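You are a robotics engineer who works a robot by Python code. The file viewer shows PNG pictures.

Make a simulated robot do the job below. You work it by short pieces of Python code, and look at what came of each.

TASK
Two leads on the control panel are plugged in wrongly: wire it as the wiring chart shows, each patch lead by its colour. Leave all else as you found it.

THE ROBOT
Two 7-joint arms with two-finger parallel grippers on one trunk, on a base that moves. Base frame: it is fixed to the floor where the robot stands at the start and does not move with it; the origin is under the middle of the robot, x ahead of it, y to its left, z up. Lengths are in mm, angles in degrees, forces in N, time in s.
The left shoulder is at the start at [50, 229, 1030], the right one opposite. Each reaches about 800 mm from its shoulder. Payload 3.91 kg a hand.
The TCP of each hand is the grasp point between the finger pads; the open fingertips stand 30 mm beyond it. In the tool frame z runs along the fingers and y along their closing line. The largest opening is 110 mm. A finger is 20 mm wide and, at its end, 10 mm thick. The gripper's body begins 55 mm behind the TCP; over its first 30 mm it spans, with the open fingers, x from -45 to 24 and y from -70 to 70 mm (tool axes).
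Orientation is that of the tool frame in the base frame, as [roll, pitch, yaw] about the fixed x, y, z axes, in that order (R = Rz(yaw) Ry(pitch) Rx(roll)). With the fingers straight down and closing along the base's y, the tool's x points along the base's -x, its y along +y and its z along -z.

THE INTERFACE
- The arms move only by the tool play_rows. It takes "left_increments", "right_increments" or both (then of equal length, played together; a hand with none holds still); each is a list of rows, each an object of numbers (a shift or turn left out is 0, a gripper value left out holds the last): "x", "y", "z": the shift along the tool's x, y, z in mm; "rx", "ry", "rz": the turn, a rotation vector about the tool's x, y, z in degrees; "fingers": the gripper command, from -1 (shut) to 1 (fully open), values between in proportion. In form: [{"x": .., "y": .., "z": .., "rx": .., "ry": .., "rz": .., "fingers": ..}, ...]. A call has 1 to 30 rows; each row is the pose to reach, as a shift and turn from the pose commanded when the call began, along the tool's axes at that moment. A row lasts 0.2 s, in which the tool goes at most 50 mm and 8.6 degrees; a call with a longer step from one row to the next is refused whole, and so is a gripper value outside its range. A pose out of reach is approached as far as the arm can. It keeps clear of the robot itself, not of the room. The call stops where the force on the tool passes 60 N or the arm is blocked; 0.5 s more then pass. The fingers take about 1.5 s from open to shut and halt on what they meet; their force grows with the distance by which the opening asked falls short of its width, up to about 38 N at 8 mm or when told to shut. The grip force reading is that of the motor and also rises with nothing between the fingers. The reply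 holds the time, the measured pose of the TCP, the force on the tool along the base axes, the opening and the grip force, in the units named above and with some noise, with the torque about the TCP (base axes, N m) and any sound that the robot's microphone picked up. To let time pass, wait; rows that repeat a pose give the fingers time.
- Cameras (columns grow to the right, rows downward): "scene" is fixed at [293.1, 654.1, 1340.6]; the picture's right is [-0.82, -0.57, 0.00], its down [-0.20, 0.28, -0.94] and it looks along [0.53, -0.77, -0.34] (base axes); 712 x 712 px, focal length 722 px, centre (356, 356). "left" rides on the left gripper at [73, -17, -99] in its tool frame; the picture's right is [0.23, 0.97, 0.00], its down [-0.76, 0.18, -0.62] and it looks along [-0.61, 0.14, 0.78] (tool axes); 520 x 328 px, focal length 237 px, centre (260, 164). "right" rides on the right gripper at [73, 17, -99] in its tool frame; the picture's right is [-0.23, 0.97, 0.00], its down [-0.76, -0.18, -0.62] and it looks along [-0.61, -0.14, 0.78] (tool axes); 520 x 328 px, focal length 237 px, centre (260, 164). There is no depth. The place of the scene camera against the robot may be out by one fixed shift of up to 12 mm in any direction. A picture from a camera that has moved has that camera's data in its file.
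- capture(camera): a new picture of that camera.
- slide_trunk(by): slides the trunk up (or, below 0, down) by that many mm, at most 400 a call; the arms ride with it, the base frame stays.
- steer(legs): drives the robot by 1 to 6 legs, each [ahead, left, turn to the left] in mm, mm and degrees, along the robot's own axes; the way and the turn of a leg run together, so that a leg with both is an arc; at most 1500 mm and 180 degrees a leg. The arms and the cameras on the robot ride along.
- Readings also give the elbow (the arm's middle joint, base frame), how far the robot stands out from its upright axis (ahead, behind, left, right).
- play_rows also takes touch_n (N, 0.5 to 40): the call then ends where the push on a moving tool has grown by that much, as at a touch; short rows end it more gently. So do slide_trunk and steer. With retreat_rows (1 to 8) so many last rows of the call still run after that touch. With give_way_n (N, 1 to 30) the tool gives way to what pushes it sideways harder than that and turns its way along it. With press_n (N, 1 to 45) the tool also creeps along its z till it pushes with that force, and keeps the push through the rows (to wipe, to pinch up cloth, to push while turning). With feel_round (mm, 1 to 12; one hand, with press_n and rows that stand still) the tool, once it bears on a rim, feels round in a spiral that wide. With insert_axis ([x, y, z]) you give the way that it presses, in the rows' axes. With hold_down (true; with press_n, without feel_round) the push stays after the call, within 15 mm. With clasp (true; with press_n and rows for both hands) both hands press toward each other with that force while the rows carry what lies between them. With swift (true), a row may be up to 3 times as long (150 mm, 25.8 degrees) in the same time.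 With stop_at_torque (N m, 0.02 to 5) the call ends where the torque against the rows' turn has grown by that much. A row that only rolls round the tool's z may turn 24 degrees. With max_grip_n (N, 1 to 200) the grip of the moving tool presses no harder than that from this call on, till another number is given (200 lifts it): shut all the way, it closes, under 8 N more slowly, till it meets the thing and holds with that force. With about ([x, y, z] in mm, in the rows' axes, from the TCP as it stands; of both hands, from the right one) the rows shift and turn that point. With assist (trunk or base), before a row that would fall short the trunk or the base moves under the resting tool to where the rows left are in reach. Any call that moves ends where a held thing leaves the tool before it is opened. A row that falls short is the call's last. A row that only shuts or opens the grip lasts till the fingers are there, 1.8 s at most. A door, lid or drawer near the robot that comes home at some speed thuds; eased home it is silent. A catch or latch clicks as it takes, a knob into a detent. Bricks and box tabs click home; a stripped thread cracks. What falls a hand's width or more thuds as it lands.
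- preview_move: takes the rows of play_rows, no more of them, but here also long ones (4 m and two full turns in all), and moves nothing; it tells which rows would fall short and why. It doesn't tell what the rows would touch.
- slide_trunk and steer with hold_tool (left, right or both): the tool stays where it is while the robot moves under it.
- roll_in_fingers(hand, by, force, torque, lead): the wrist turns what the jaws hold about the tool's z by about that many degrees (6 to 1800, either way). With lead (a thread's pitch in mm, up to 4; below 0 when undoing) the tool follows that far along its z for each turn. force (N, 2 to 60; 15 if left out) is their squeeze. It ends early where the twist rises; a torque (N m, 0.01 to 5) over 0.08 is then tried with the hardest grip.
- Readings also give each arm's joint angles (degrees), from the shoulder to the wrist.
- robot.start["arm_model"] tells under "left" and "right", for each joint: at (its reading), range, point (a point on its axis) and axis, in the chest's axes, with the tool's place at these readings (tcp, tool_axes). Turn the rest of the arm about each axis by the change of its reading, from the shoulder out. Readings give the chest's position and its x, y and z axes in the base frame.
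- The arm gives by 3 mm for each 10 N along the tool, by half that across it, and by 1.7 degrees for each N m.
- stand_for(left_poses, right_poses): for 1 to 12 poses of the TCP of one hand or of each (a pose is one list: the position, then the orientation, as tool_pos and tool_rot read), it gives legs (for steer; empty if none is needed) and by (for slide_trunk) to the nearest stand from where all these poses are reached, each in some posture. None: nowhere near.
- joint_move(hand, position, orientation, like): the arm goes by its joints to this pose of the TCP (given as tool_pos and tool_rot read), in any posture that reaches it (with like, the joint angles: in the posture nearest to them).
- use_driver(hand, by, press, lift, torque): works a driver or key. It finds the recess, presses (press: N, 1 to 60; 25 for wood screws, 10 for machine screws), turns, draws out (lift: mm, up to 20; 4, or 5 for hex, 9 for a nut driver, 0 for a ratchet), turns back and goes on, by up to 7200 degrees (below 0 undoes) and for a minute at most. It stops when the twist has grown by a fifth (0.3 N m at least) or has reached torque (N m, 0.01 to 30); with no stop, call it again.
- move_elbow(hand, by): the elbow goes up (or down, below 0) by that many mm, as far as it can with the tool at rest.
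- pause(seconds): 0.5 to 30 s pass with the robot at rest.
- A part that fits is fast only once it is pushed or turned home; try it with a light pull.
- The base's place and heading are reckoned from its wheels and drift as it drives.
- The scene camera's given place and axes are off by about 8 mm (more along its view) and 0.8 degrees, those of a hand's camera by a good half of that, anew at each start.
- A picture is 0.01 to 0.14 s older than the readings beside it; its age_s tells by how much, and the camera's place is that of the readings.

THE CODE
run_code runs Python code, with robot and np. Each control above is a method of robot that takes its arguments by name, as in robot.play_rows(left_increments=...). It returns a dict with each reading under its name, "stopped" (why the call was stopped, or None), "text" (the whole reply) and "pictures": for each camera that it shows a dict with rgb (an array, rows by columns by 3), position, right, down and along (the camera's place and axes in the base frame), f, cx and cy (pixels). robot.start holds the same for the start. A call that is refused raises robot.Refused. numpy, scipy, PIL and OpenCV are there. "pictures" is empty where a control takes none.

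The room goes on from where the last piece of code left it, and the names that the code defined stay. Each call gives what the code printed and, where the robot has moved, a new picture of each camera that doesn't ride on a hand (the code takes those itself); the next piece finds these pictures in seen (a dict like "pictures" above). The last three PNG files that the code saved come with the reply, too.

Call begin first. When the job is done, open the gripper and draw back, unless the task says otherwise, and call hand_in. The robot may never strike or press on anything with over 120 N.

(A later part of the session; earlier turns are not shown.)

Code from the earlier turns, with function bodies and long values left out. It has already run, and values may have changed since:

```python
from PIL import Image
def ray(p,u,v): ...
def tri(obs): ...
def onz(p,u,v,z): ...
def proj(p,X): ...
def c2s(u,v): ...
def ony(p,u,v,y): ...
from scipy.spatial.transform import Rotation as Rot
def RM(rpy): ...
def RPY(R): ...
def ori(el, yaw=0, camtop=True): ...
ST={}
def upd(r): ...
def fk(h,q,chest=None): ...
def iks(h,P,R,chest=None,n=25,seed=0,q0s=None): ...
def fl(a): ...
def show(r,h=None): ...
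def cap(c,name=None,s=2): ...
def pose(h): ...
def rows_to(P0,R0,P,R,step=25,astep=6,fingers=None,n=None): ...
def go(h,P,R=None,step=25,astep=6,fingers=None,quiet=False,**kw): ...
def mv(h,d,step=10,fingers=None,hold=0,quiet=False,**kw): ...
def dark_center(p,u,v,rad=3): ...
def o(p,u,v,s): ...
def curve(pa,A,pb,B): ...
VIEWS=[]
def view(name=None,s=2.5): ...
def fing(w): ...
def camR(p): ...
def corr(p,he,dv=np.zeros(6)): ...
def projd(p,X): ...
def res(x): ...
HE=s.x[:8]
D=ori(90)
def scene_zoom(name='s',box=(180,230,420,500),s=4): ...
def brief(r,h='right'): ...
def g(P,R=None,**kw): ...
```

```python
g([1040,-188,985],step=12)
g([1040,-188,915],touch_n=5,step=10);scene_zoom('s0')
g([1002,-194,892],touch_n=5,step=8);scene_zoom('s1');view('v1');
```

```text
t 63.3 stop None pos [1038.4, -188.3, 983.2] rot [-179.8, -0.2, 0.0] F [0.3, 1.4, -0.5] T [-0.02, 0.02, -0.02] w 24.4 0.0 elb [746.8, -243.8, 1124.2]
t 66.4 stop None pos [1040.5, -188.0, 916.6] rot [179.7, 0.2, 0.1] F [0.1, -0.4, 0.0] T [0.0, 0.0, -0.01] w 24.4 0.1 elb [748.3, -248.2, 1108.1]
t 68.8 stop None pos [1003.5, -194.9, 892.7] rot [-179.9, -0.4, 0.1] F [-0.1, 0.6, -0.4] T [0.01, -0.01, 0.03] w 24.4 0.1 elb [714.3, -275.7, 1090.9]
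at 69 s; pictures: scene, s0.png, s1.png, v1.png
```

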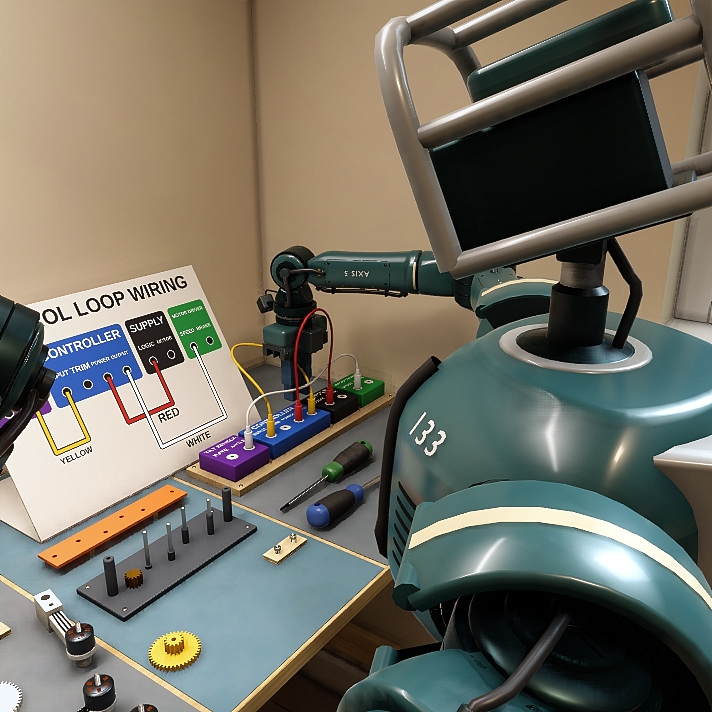

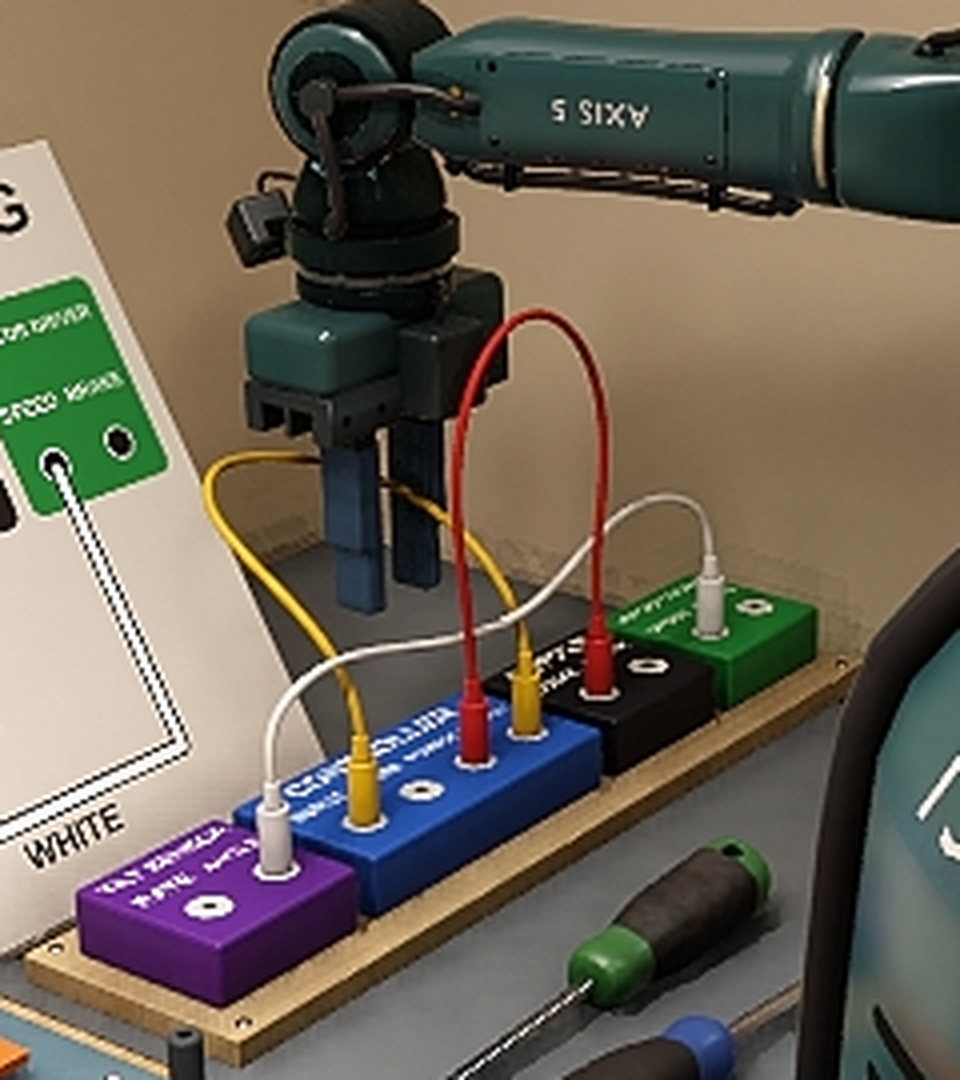

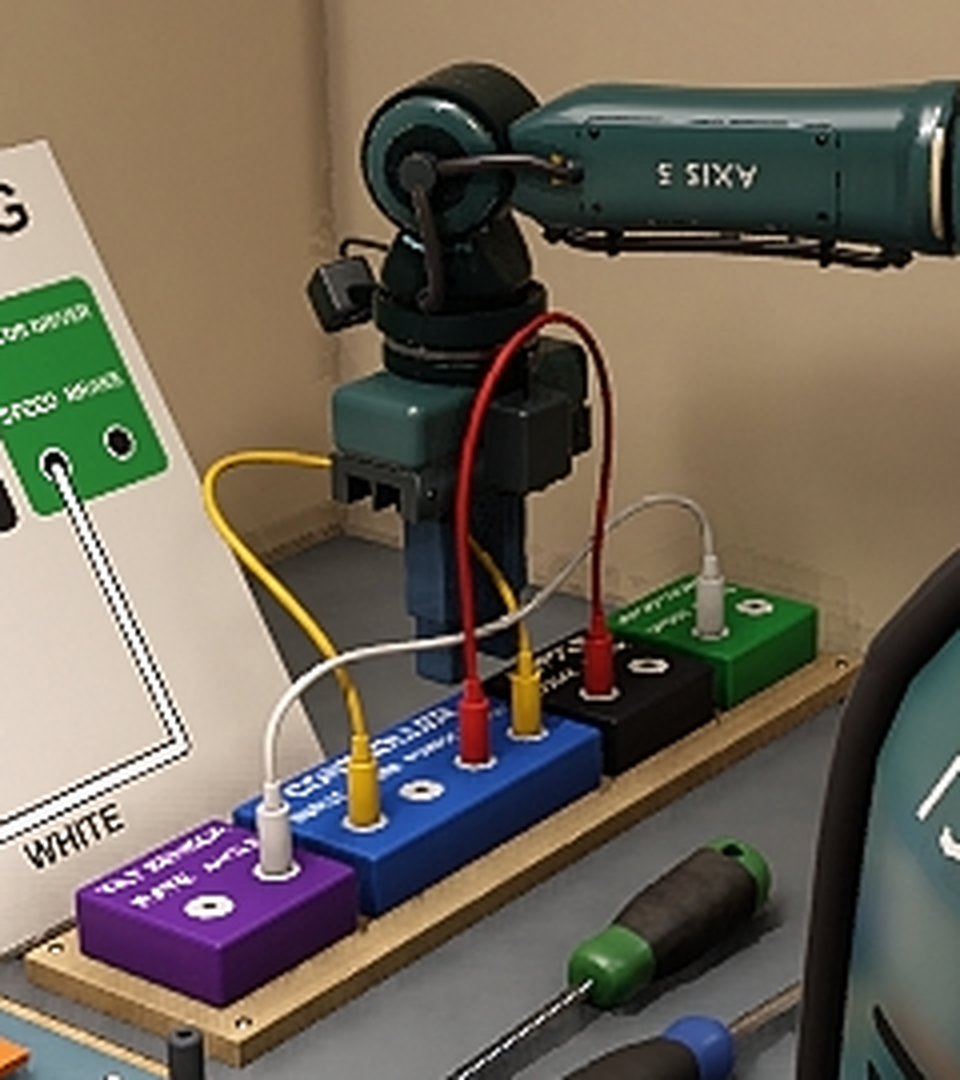

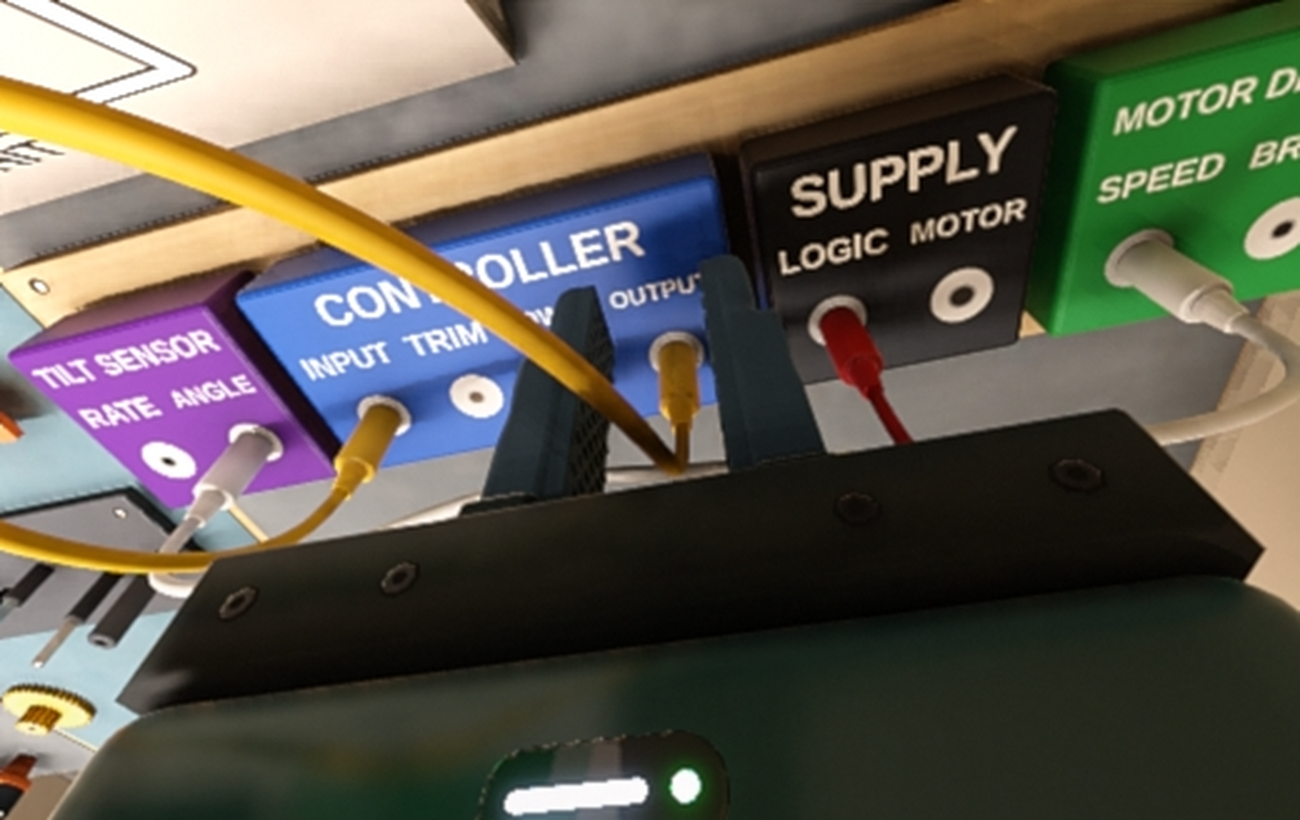

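```python
def at(q,u,v,z=840,s=2.5): return onz(corr(q,HE),u/s,v/s,z)
q=VIEWS[-1]
for n,uv in dict(out=(677,354),trim=(476,396),rate=(169,460),logic=(836,320),motor=(961,296),inp=(384,414),angle=(255,442)).items(): print(n,at(q,*uv))
def avg(h='right',n=4):
    Ps=[];Rs=[]
    for i in range(n):
        upd(robot.capture(camera=h));P,R=pose(h);Ps.append(P);Rs.append(R)
    P=np.mean(Ps,0);R=Rot.from_matrix(np.array(Rs)).mean().as_matrix()
    ST[h+'_tool_pos']=list(P);ST[h+'_tool_rot']=list(RPY(R));return P,R
avg();g([996,-194.3,875],touch_n=4,step=6,fingers=fing(22))
avg();g([974.5,-194.3,875],touch_n=4,step=5)
P,R=avg();print(P,RPY(R));scene_zoom('s1');view('v1');
```

```text
out [ 975.42 -194.65  840.  ]
trim [ 974.16 -126.76  840.  ]
rate [972.02  -7.87 840.  ]
logic [ 976.61 -243.66  840.  ]
motor [ 976.54 -279.64  840.  ]
inp [974.03 -93.47 840.  ]
angle [972.69 -43.27 840.  ]
t 70.0 stop None pos [996.4, -193.4, 874.4] rot [179.7, 0.2, -0.1] F [-0.7, -0.9, 0.5] T [0.02, -0.04, 0.03] w 21.8 0.1 elb [712.8, -276.8, 1090.6]
t 71.3 stop None pos [974.9, -194.5, 874.3] rot [-179.6, 0.1, -0.4] F [1.1, 0.2, 0.9] T [0.02, 0.01, -0.04] w 21.8 0.0 elb [690.5, -294.1, 1086.6]
[ 974.9 -194.5  874.3] [-179.6    0.1   -0.4]
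at 72 s; pictures: scene, s1.png, v1.png
```

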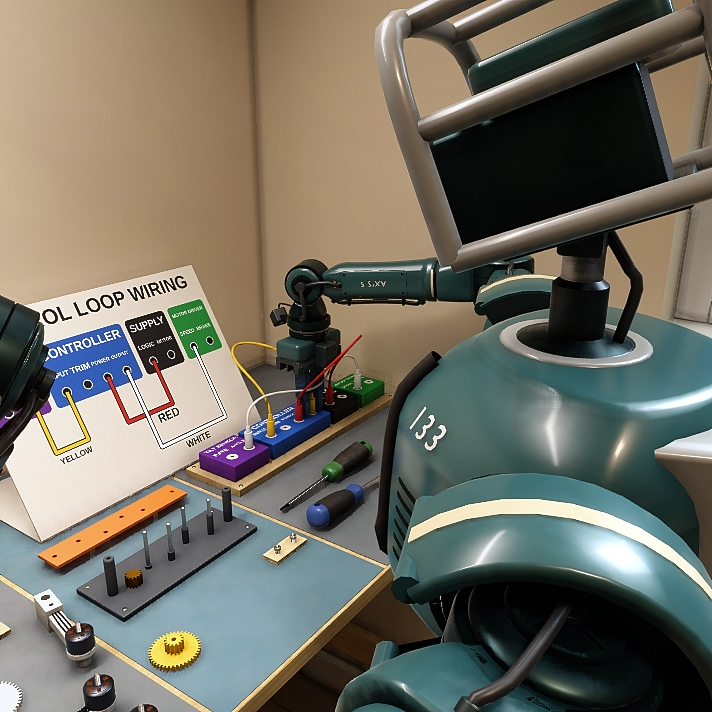

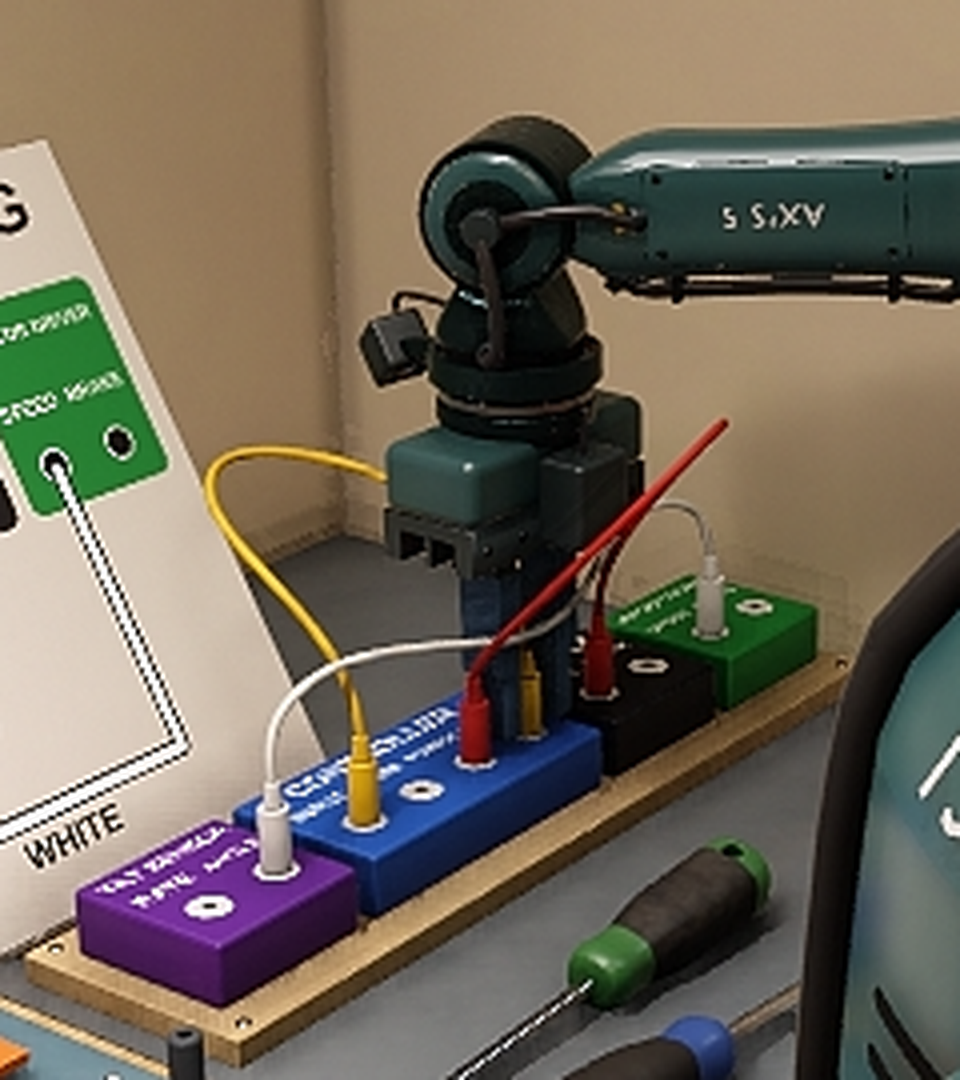

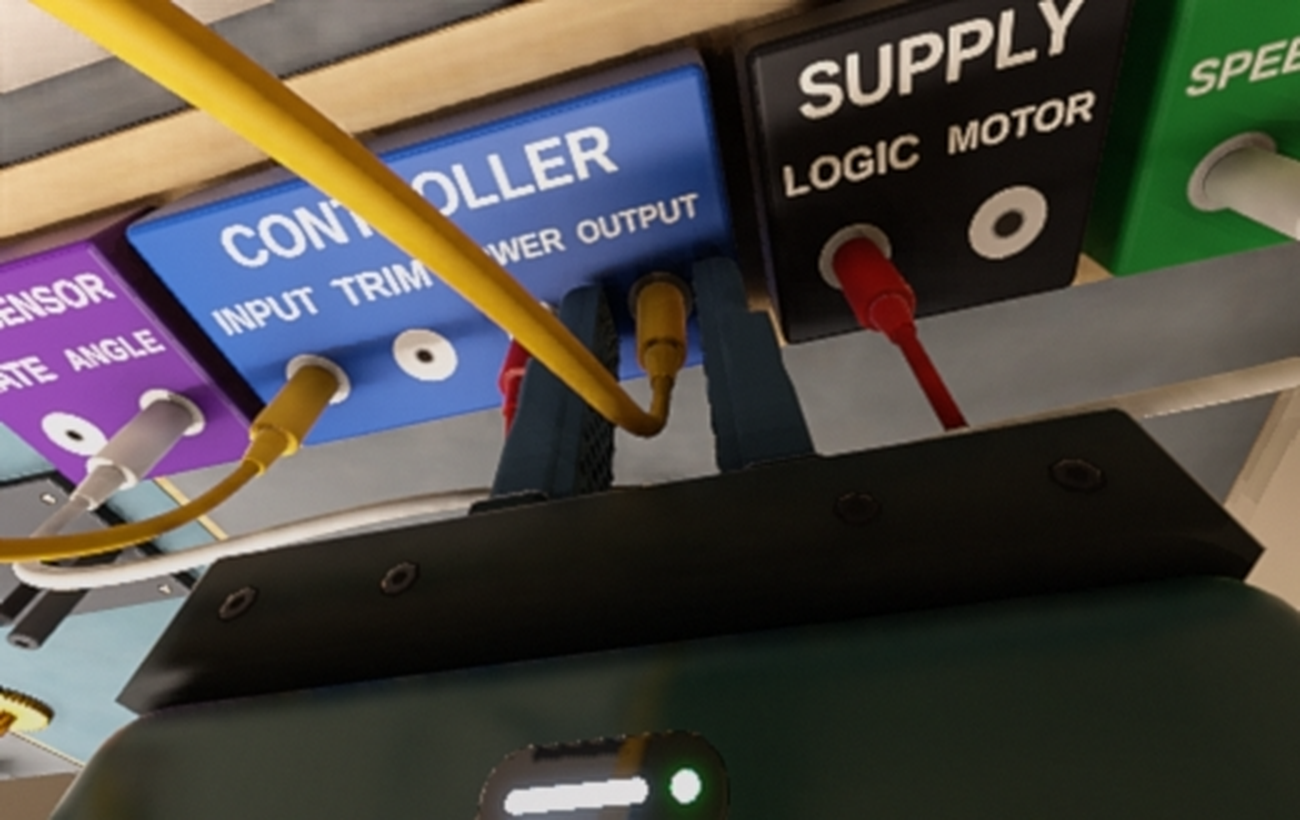

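```python
q=VIEWS[-1];P,R=q['tool']
for n,uv in dict(out=(660,298),trim=(425,355),rate=(75,434),logic=(855,257),motor=(1008,222)).items(): print(n,at(q,*uv),R.T@(at(q,*uv)-P))
def avg(h='right',n=3):
    Ps=[];Rs=[];Fs=[]
    for i in range(n):
        r=upd(robot.pause(seconds=0.5));P,R=pose(h);Ps.append(P);Rs.append(R);Fs.append(r[h+'_mean force'])
    P=np.mean(Ps,0);R=Rot.from_matrix(np.array(Rs)).mean().as_matrix()
    ST[h+'_tool_pos']=list(P);ST[h+'_tool_rot']=list(RPY(R));print('avg',P,RPY(R),np.mean(Fs,0));return P,R
avg()
r=robot.play_rows(right_increments=[{'fingers':-1}]*2,max_grip_n=30);brief(r)
G1=avg();view('v1');
```

```text
out [ 976.99 -197.72  840.  ] [ 2.18  3.45 34.27]
trim [ 974.86 -130.51  840.  ] [ -0.43 -63.74  34.75]
rate [973.05 -12.22 840.  ] [  -3.06 -182.02   35.58]
logic [ 976.88 -246.94  840.  ] [ 2.41 52.67 33.93]
motor [ 977.54 -282.39  840.  ] [ 3.31 88.11 33.68]
avg [ 975.2  -194.23  874.3 ] [-179.6    0.1   -0.4] [0.82 0.06 0.38]
t 74.4 stop None pos [975.1, -195.0, 874.7] rot [180.0, 0.2, -0.2] F [0.58, -1.51, 0.57] T [-0.18, 0.05, 0.01] w 10.5 27.4 elb [691.0, -291.0, 1087.7]
avg [ 975.1 -195.   874.7] [179.9   0.2  -0.2] [-0.1  -2.99  0.83]
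at 76 s; pictures: scene, v1.png
```

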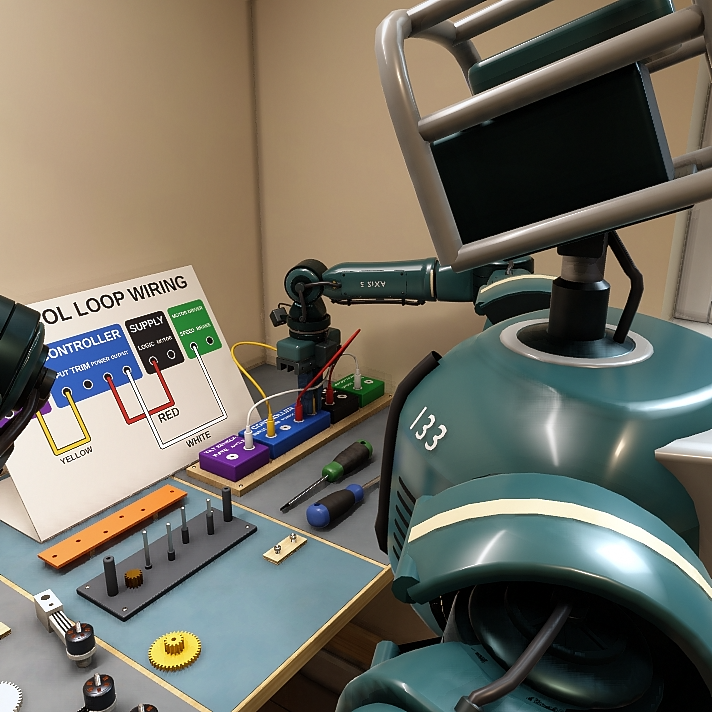

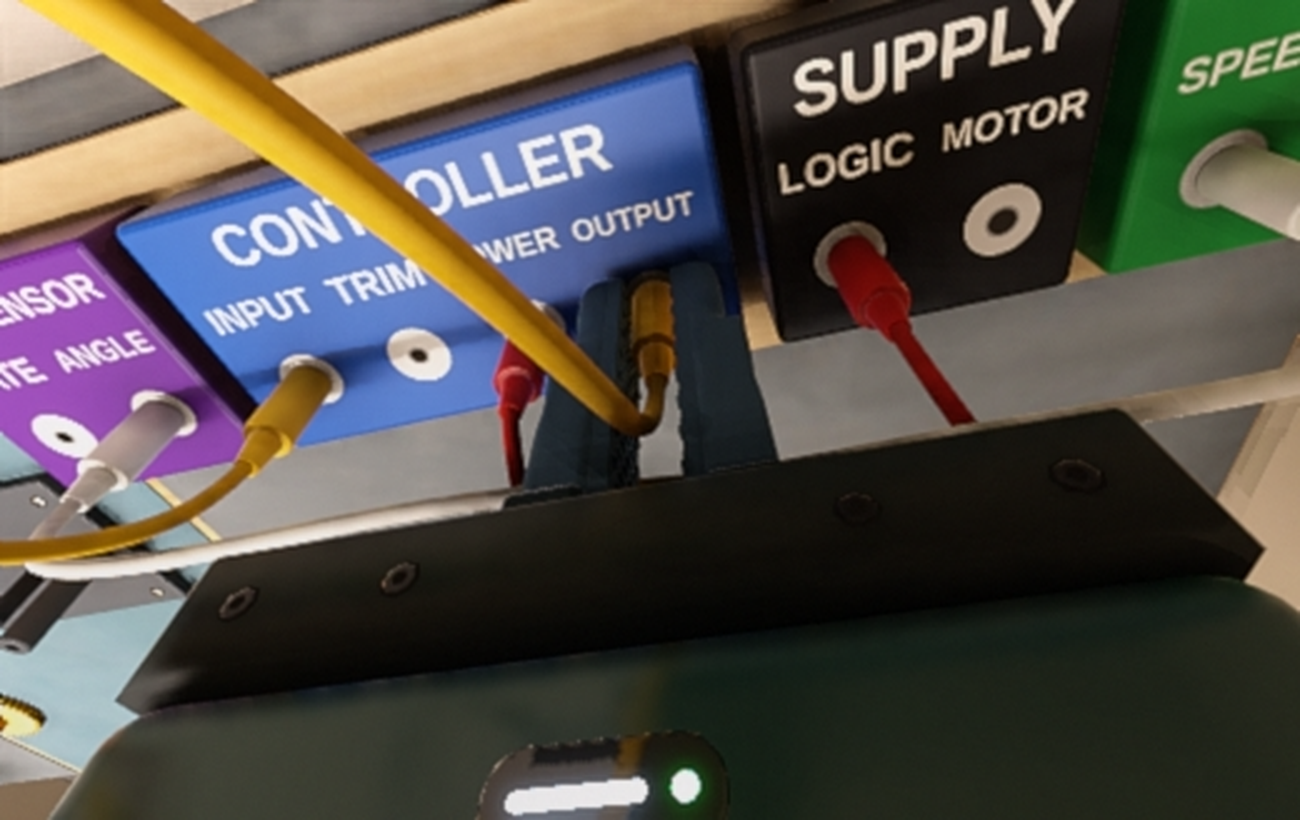

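```python
def rel(d,n=1,h='right',hold=0,**kw):
    P0,R0=pose(h);rows=rows_to(P0,R0,P0+np.array(d,float),R0,n=n);rows+=[dict(rows[-1])]*hold
    return brief(robot.play_rows(**{h+'_increments':rows},**kw),h)
REF1=VIEWS[-1]
rel([0,-0.8,0],hold=2)
for i in range(4): rel([0,0,4],n=2)
view('v0');
```

```text
t 76.6 stop None pos [975.1, -195.2, 874.7] rot [-179.8, 0.3, -0.2] F [0.17, -0.84, 0.29] T [-0.04, 0.04, -0.02] w 10.5 27.3 elb [692.2, -290.5, 1087.9]
t 77.3 stop None pos [975.2, -195.4, 874.8] rot [-179.7, 0.4, -0.2] F [0.1, 1.0, -7.3] T [0.02, -0.01, -0.03] w 10.5 27.6 elb [688.9, -292.6, 1086.7]
t 78.1 stop None pos [974.3, -194.8, 883.0] rot [-179.9, 0.2, -0.2] F [-1.1, -1.3, -2.4] T [-0.1, 0.01, -0.02] w 10.4 27.1 elb [690.7, -290.0, 1083.6]
t 78.9 stop None pos [974.3, -195.1, 887.2] rot [-179.6, 0.2, -0.4] F [0.5, 0.7, -0.6] T [-0.03, 0.01, 0.03] w 10.4 26.9 elb [690.7, -290.0, 1083.6]
['heard: pop']
t 79.7 stop None pos [973.9, -194.5, 890.2] rot [-179.7, 0.2, -0.4] F [0.6, 0.1, -0.4] T [0.0, 0.02, -0.01] w 10.4 27.0 elb [690.6, -290.1, 1086.5]
at 80 s; pictures: scene, v0.png
```

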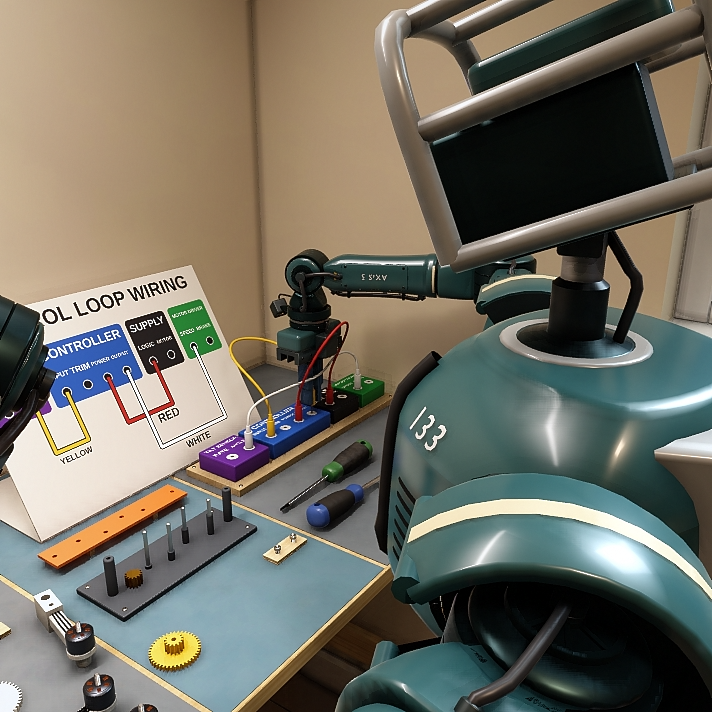

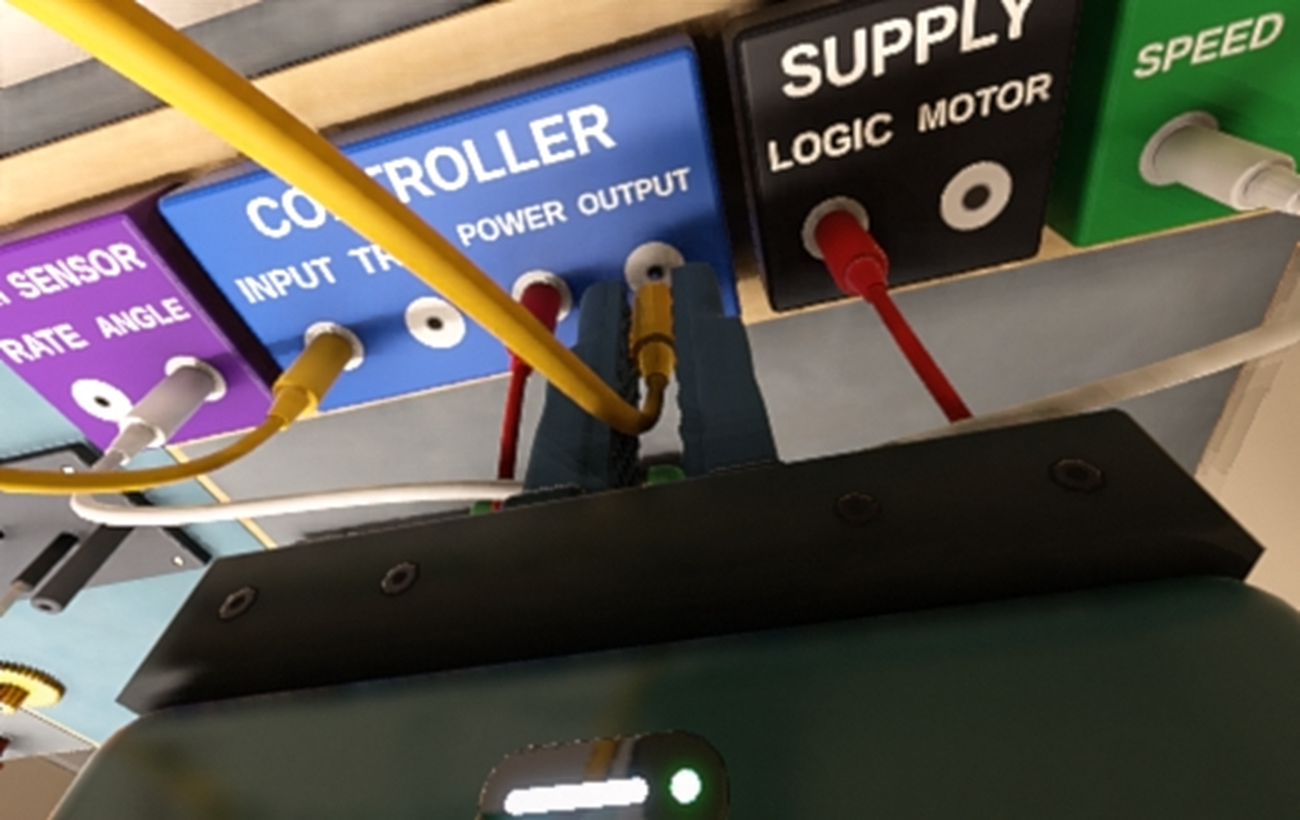

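```python
REF2=VIEWS[-1]
rel([0,0,14],n=3);view('v0');REF3=VIEWS[-1]
g([1005,-194,908],touch_n=4,step=6)
g([1028,-190,915],touch_n=4,step=6);view('v1');scene_zoom('s1');
```

```text
t 80.8 stop None pos [973.3, -195.4, 906.0] rot [-179.7, 0.2, -0.4] F [0.4, -0.5, -0.1] T [-0.02, 0.02, -0.06] w 10.4 26.6 elb [689.9, -290.4, 1088.5]
t 82.4 stop None pos [1007.2, -192.8, 908.6] rot [-179.8, -0.4, 0.3] F [0.4, -0.9, -0.8] T [0.04, 0.01, 0.01] w 10.4 27.4 elb [717.8, -273.6, 1098.2]
t 83.8 stop None pos [1025.8, -191.1, 913.8] rot [179.9, 0.1, -0.2] F [-0.2, -0.3, -1.3] T [0.02, -0.02, 0.03] w 10.4 27.3 elb [735.0, -260.9, 1104.2]
at 84 s; pictures: scene, v0.png, v1.png, s1.png
```

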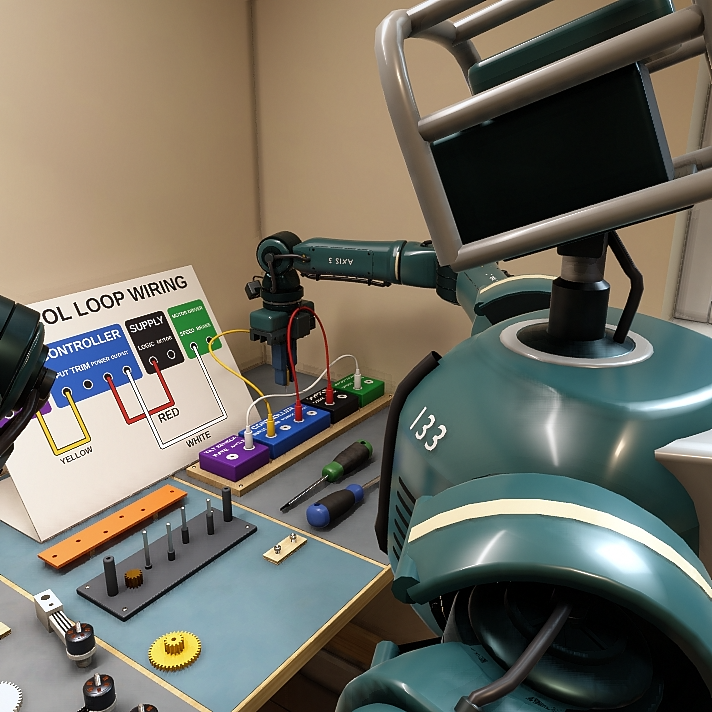

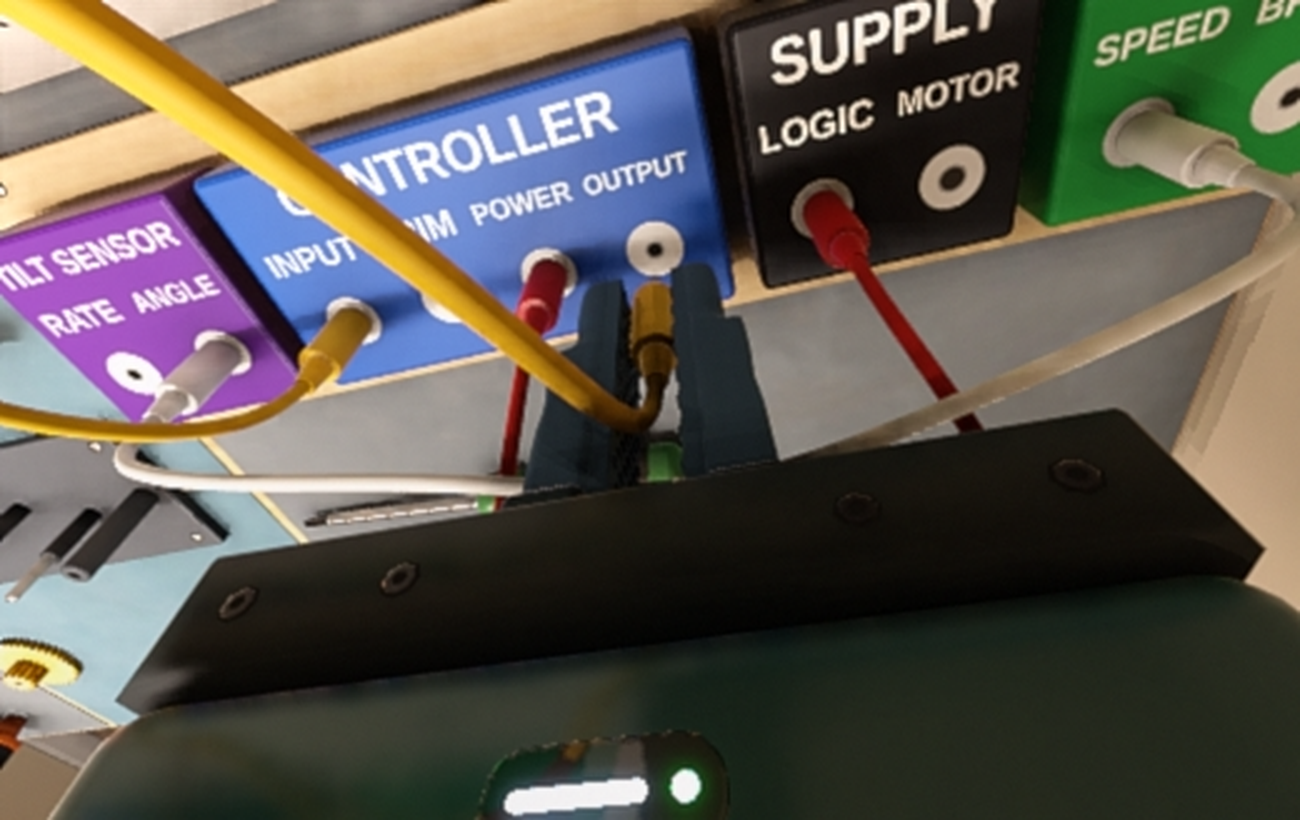

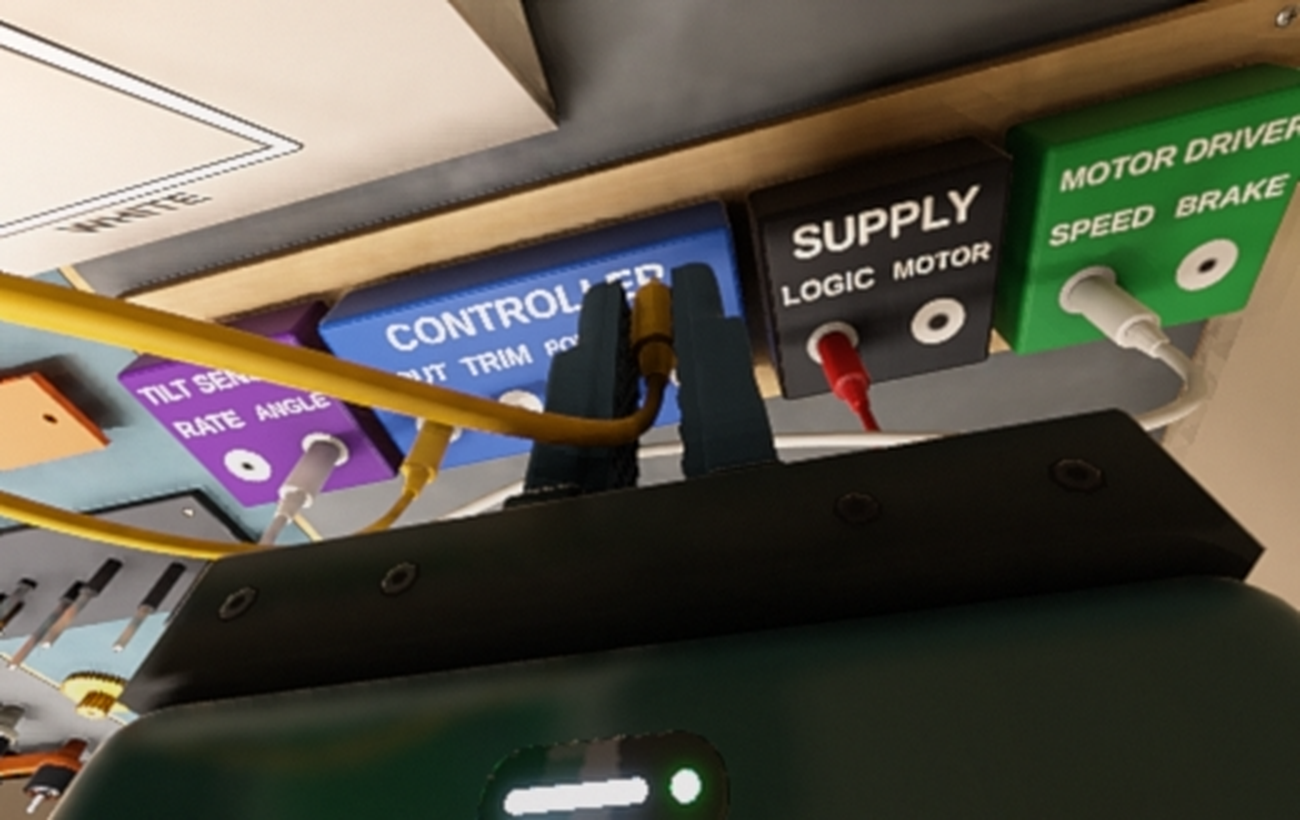

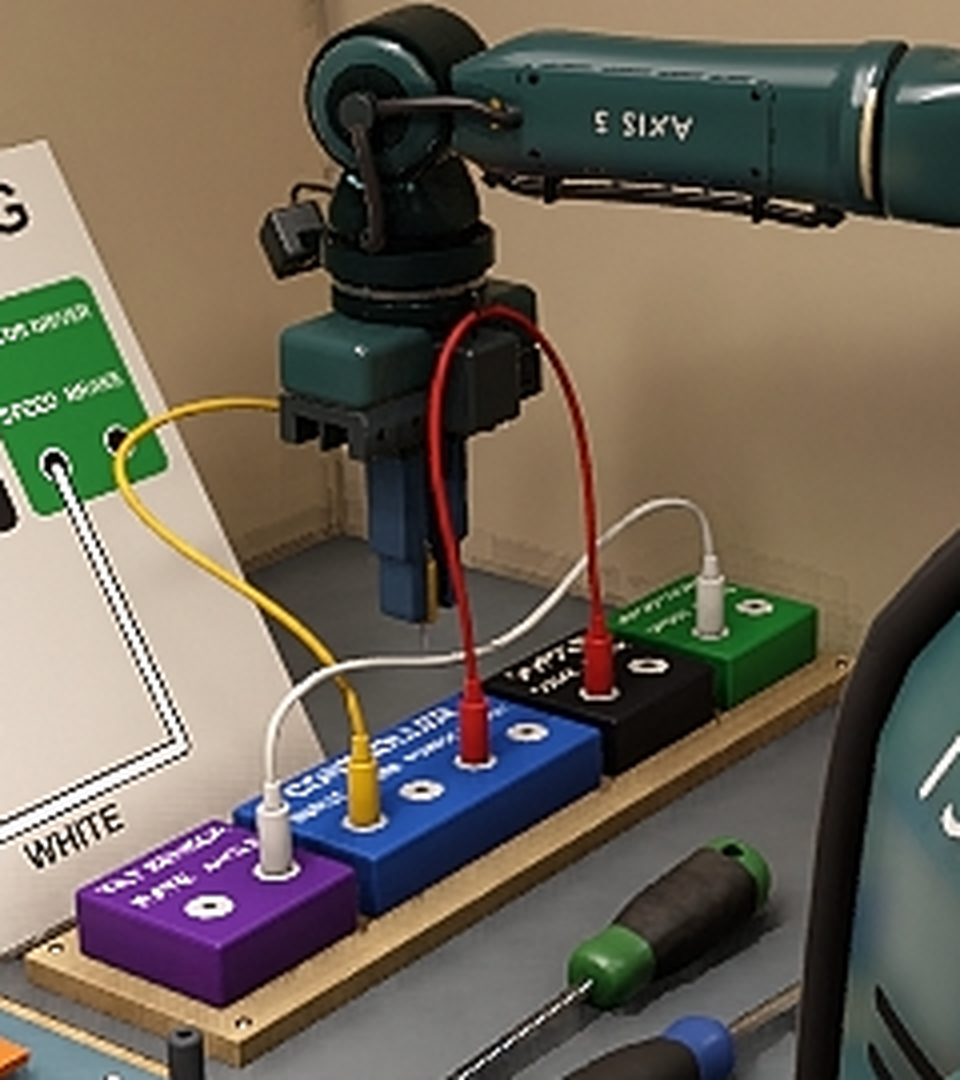

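```python
g([1046,-192,908],touch_n=3,step=6);scene_zoom('s0')
g([1044,-190,975],touch_n=2.5,step=8);scene_zoom('s1');view('v1');
```

```text
t 85.0 stop None pos [1047.0, -192.4, 905.3] rot [179.9, 0.1, -0.2] F [-0.1, -0.6, 0.0] T [0.01, 0.01, -0.03] w 10.4 27.0 elb [751.2, -246.5, 1103.0]
t 88.6 stop None pos [1043.2, -190.8, 978.7] rot [179.8, 0.1, 0.3] F [0.3, 0.0, 0.1] T [0.0, -0.02, 0.01] w 10.4 27.1 elb [750.0, -243.7, 1121.1]
at 89 s; pictures: scene, s0.png, s1.png, v1.png
```

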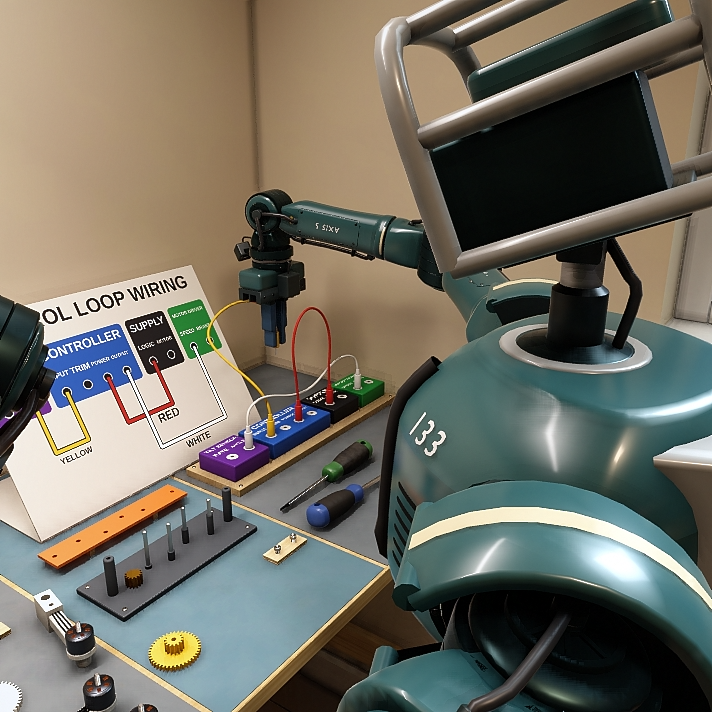

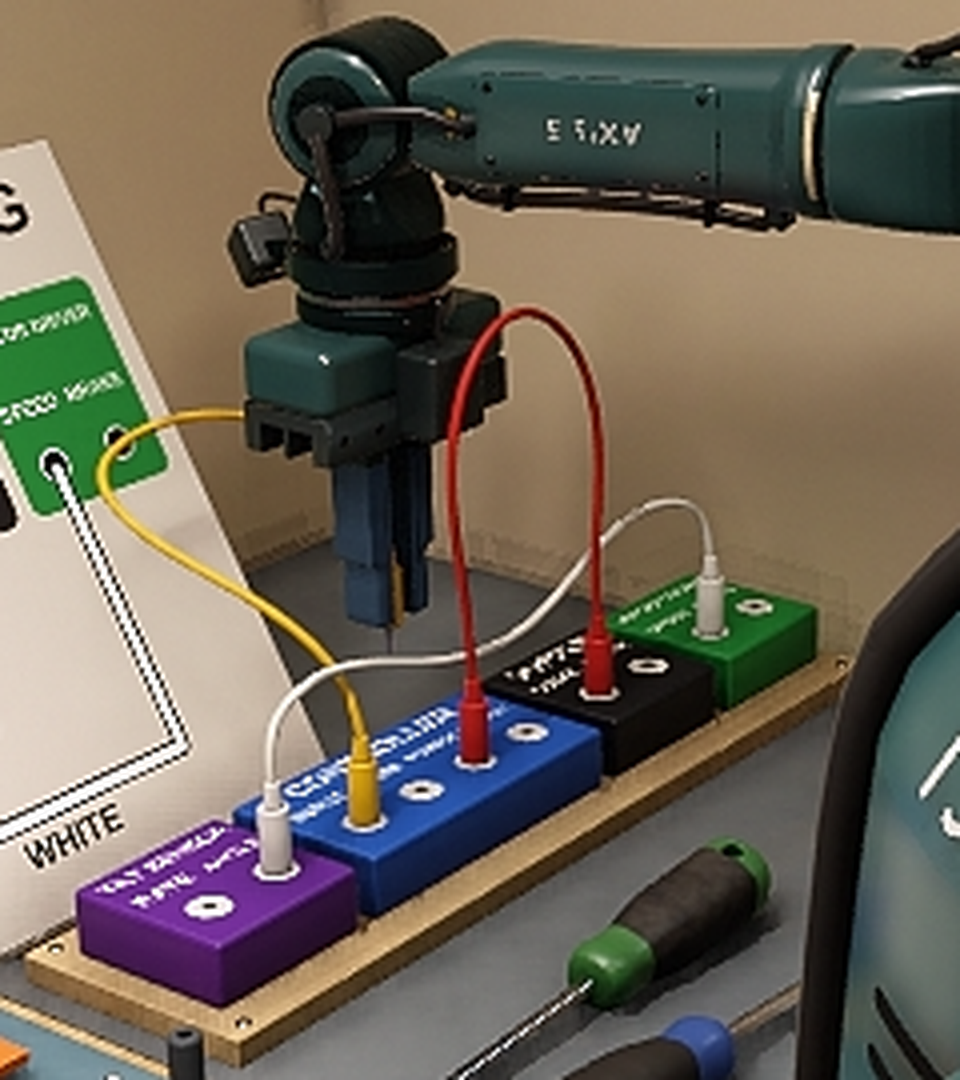

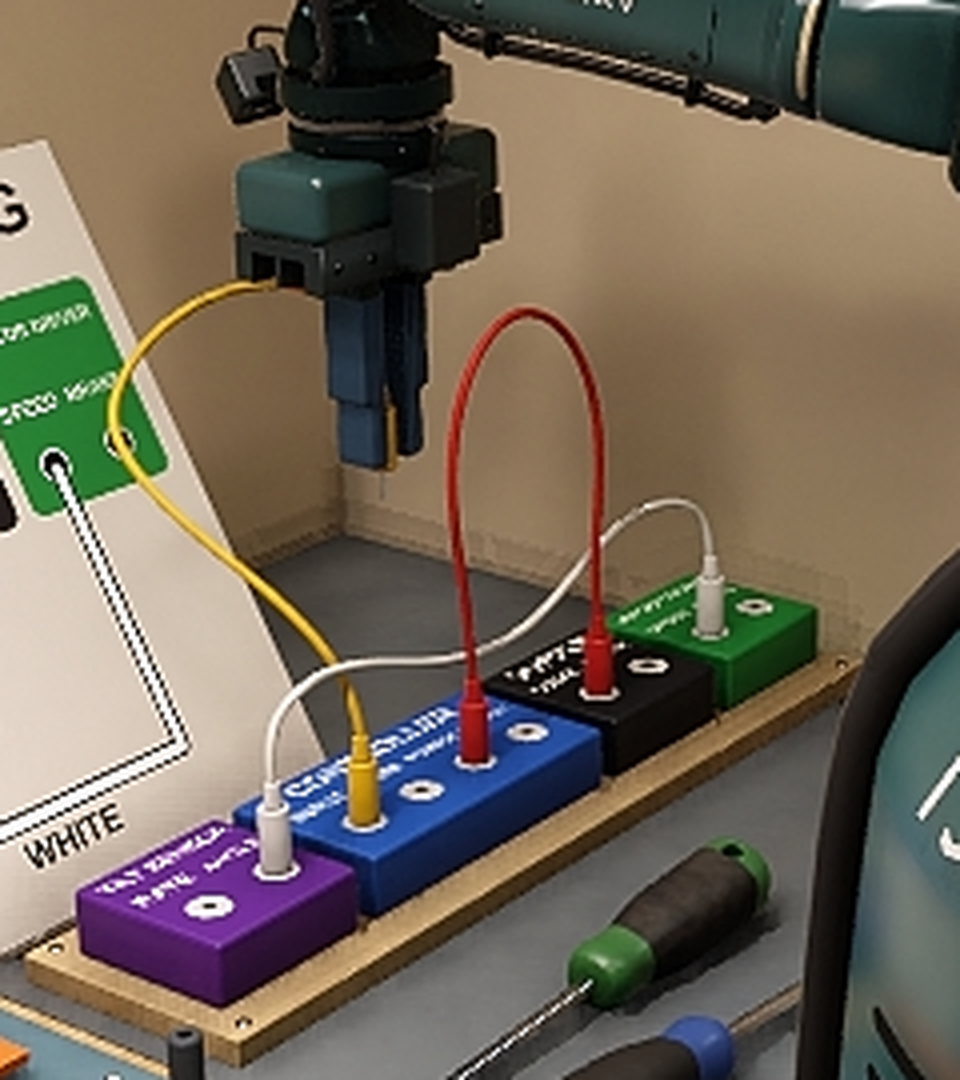

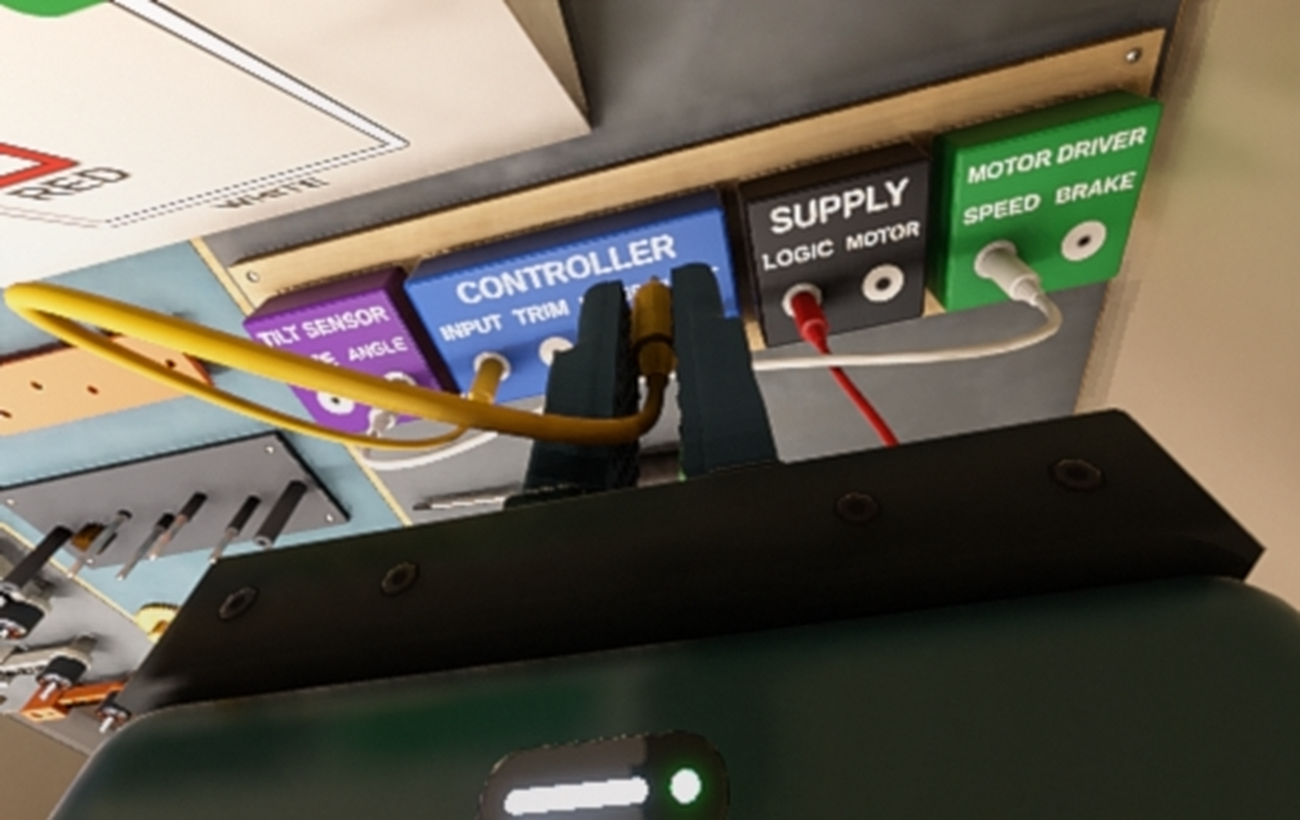

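```python
g([1020,-120,990],touch_n=3,step=10);scene_zoom('s0',(160,230,400,500))
g([985,-45,985],touch_n=3,step=10)
g([974,-9,965],touch_n=3,step=10);scene_zoom('s1',(160,230,400,500));view('v1');
```

```text
t 92.1 stop None pos [1021.7, -118.8, 989.2] rot [-179.9, 0.1, 0.0] F [0.1, 0.4, -0.8] T [0.0, -0.01, -0.02] w 10.4 27.1 elb [749.0, -241.0, 1126.4]
t 95.9 stop None pos [984.1, -43.3, 985.3] rot [-179.9, 0.1, 0.0] F [-0.5, 0.0, 0.3] T [-0.03, 0.0, 0.0] w 10.4 27.2 elb [754.3, -233.1, 1131.7]
t 98.1 stop None pos [975.1, -11.7, 965.3] rot [-179.8, 0.1, 0.0] F [-0.2, 0.3, -0.6] T [0.04, -0.01, 0.02] w 10.4 27.0 elb [766.2, -227.5, 1126.7]
at 98 s; pictures: scene, s0.png, s1.png, v1.png
```

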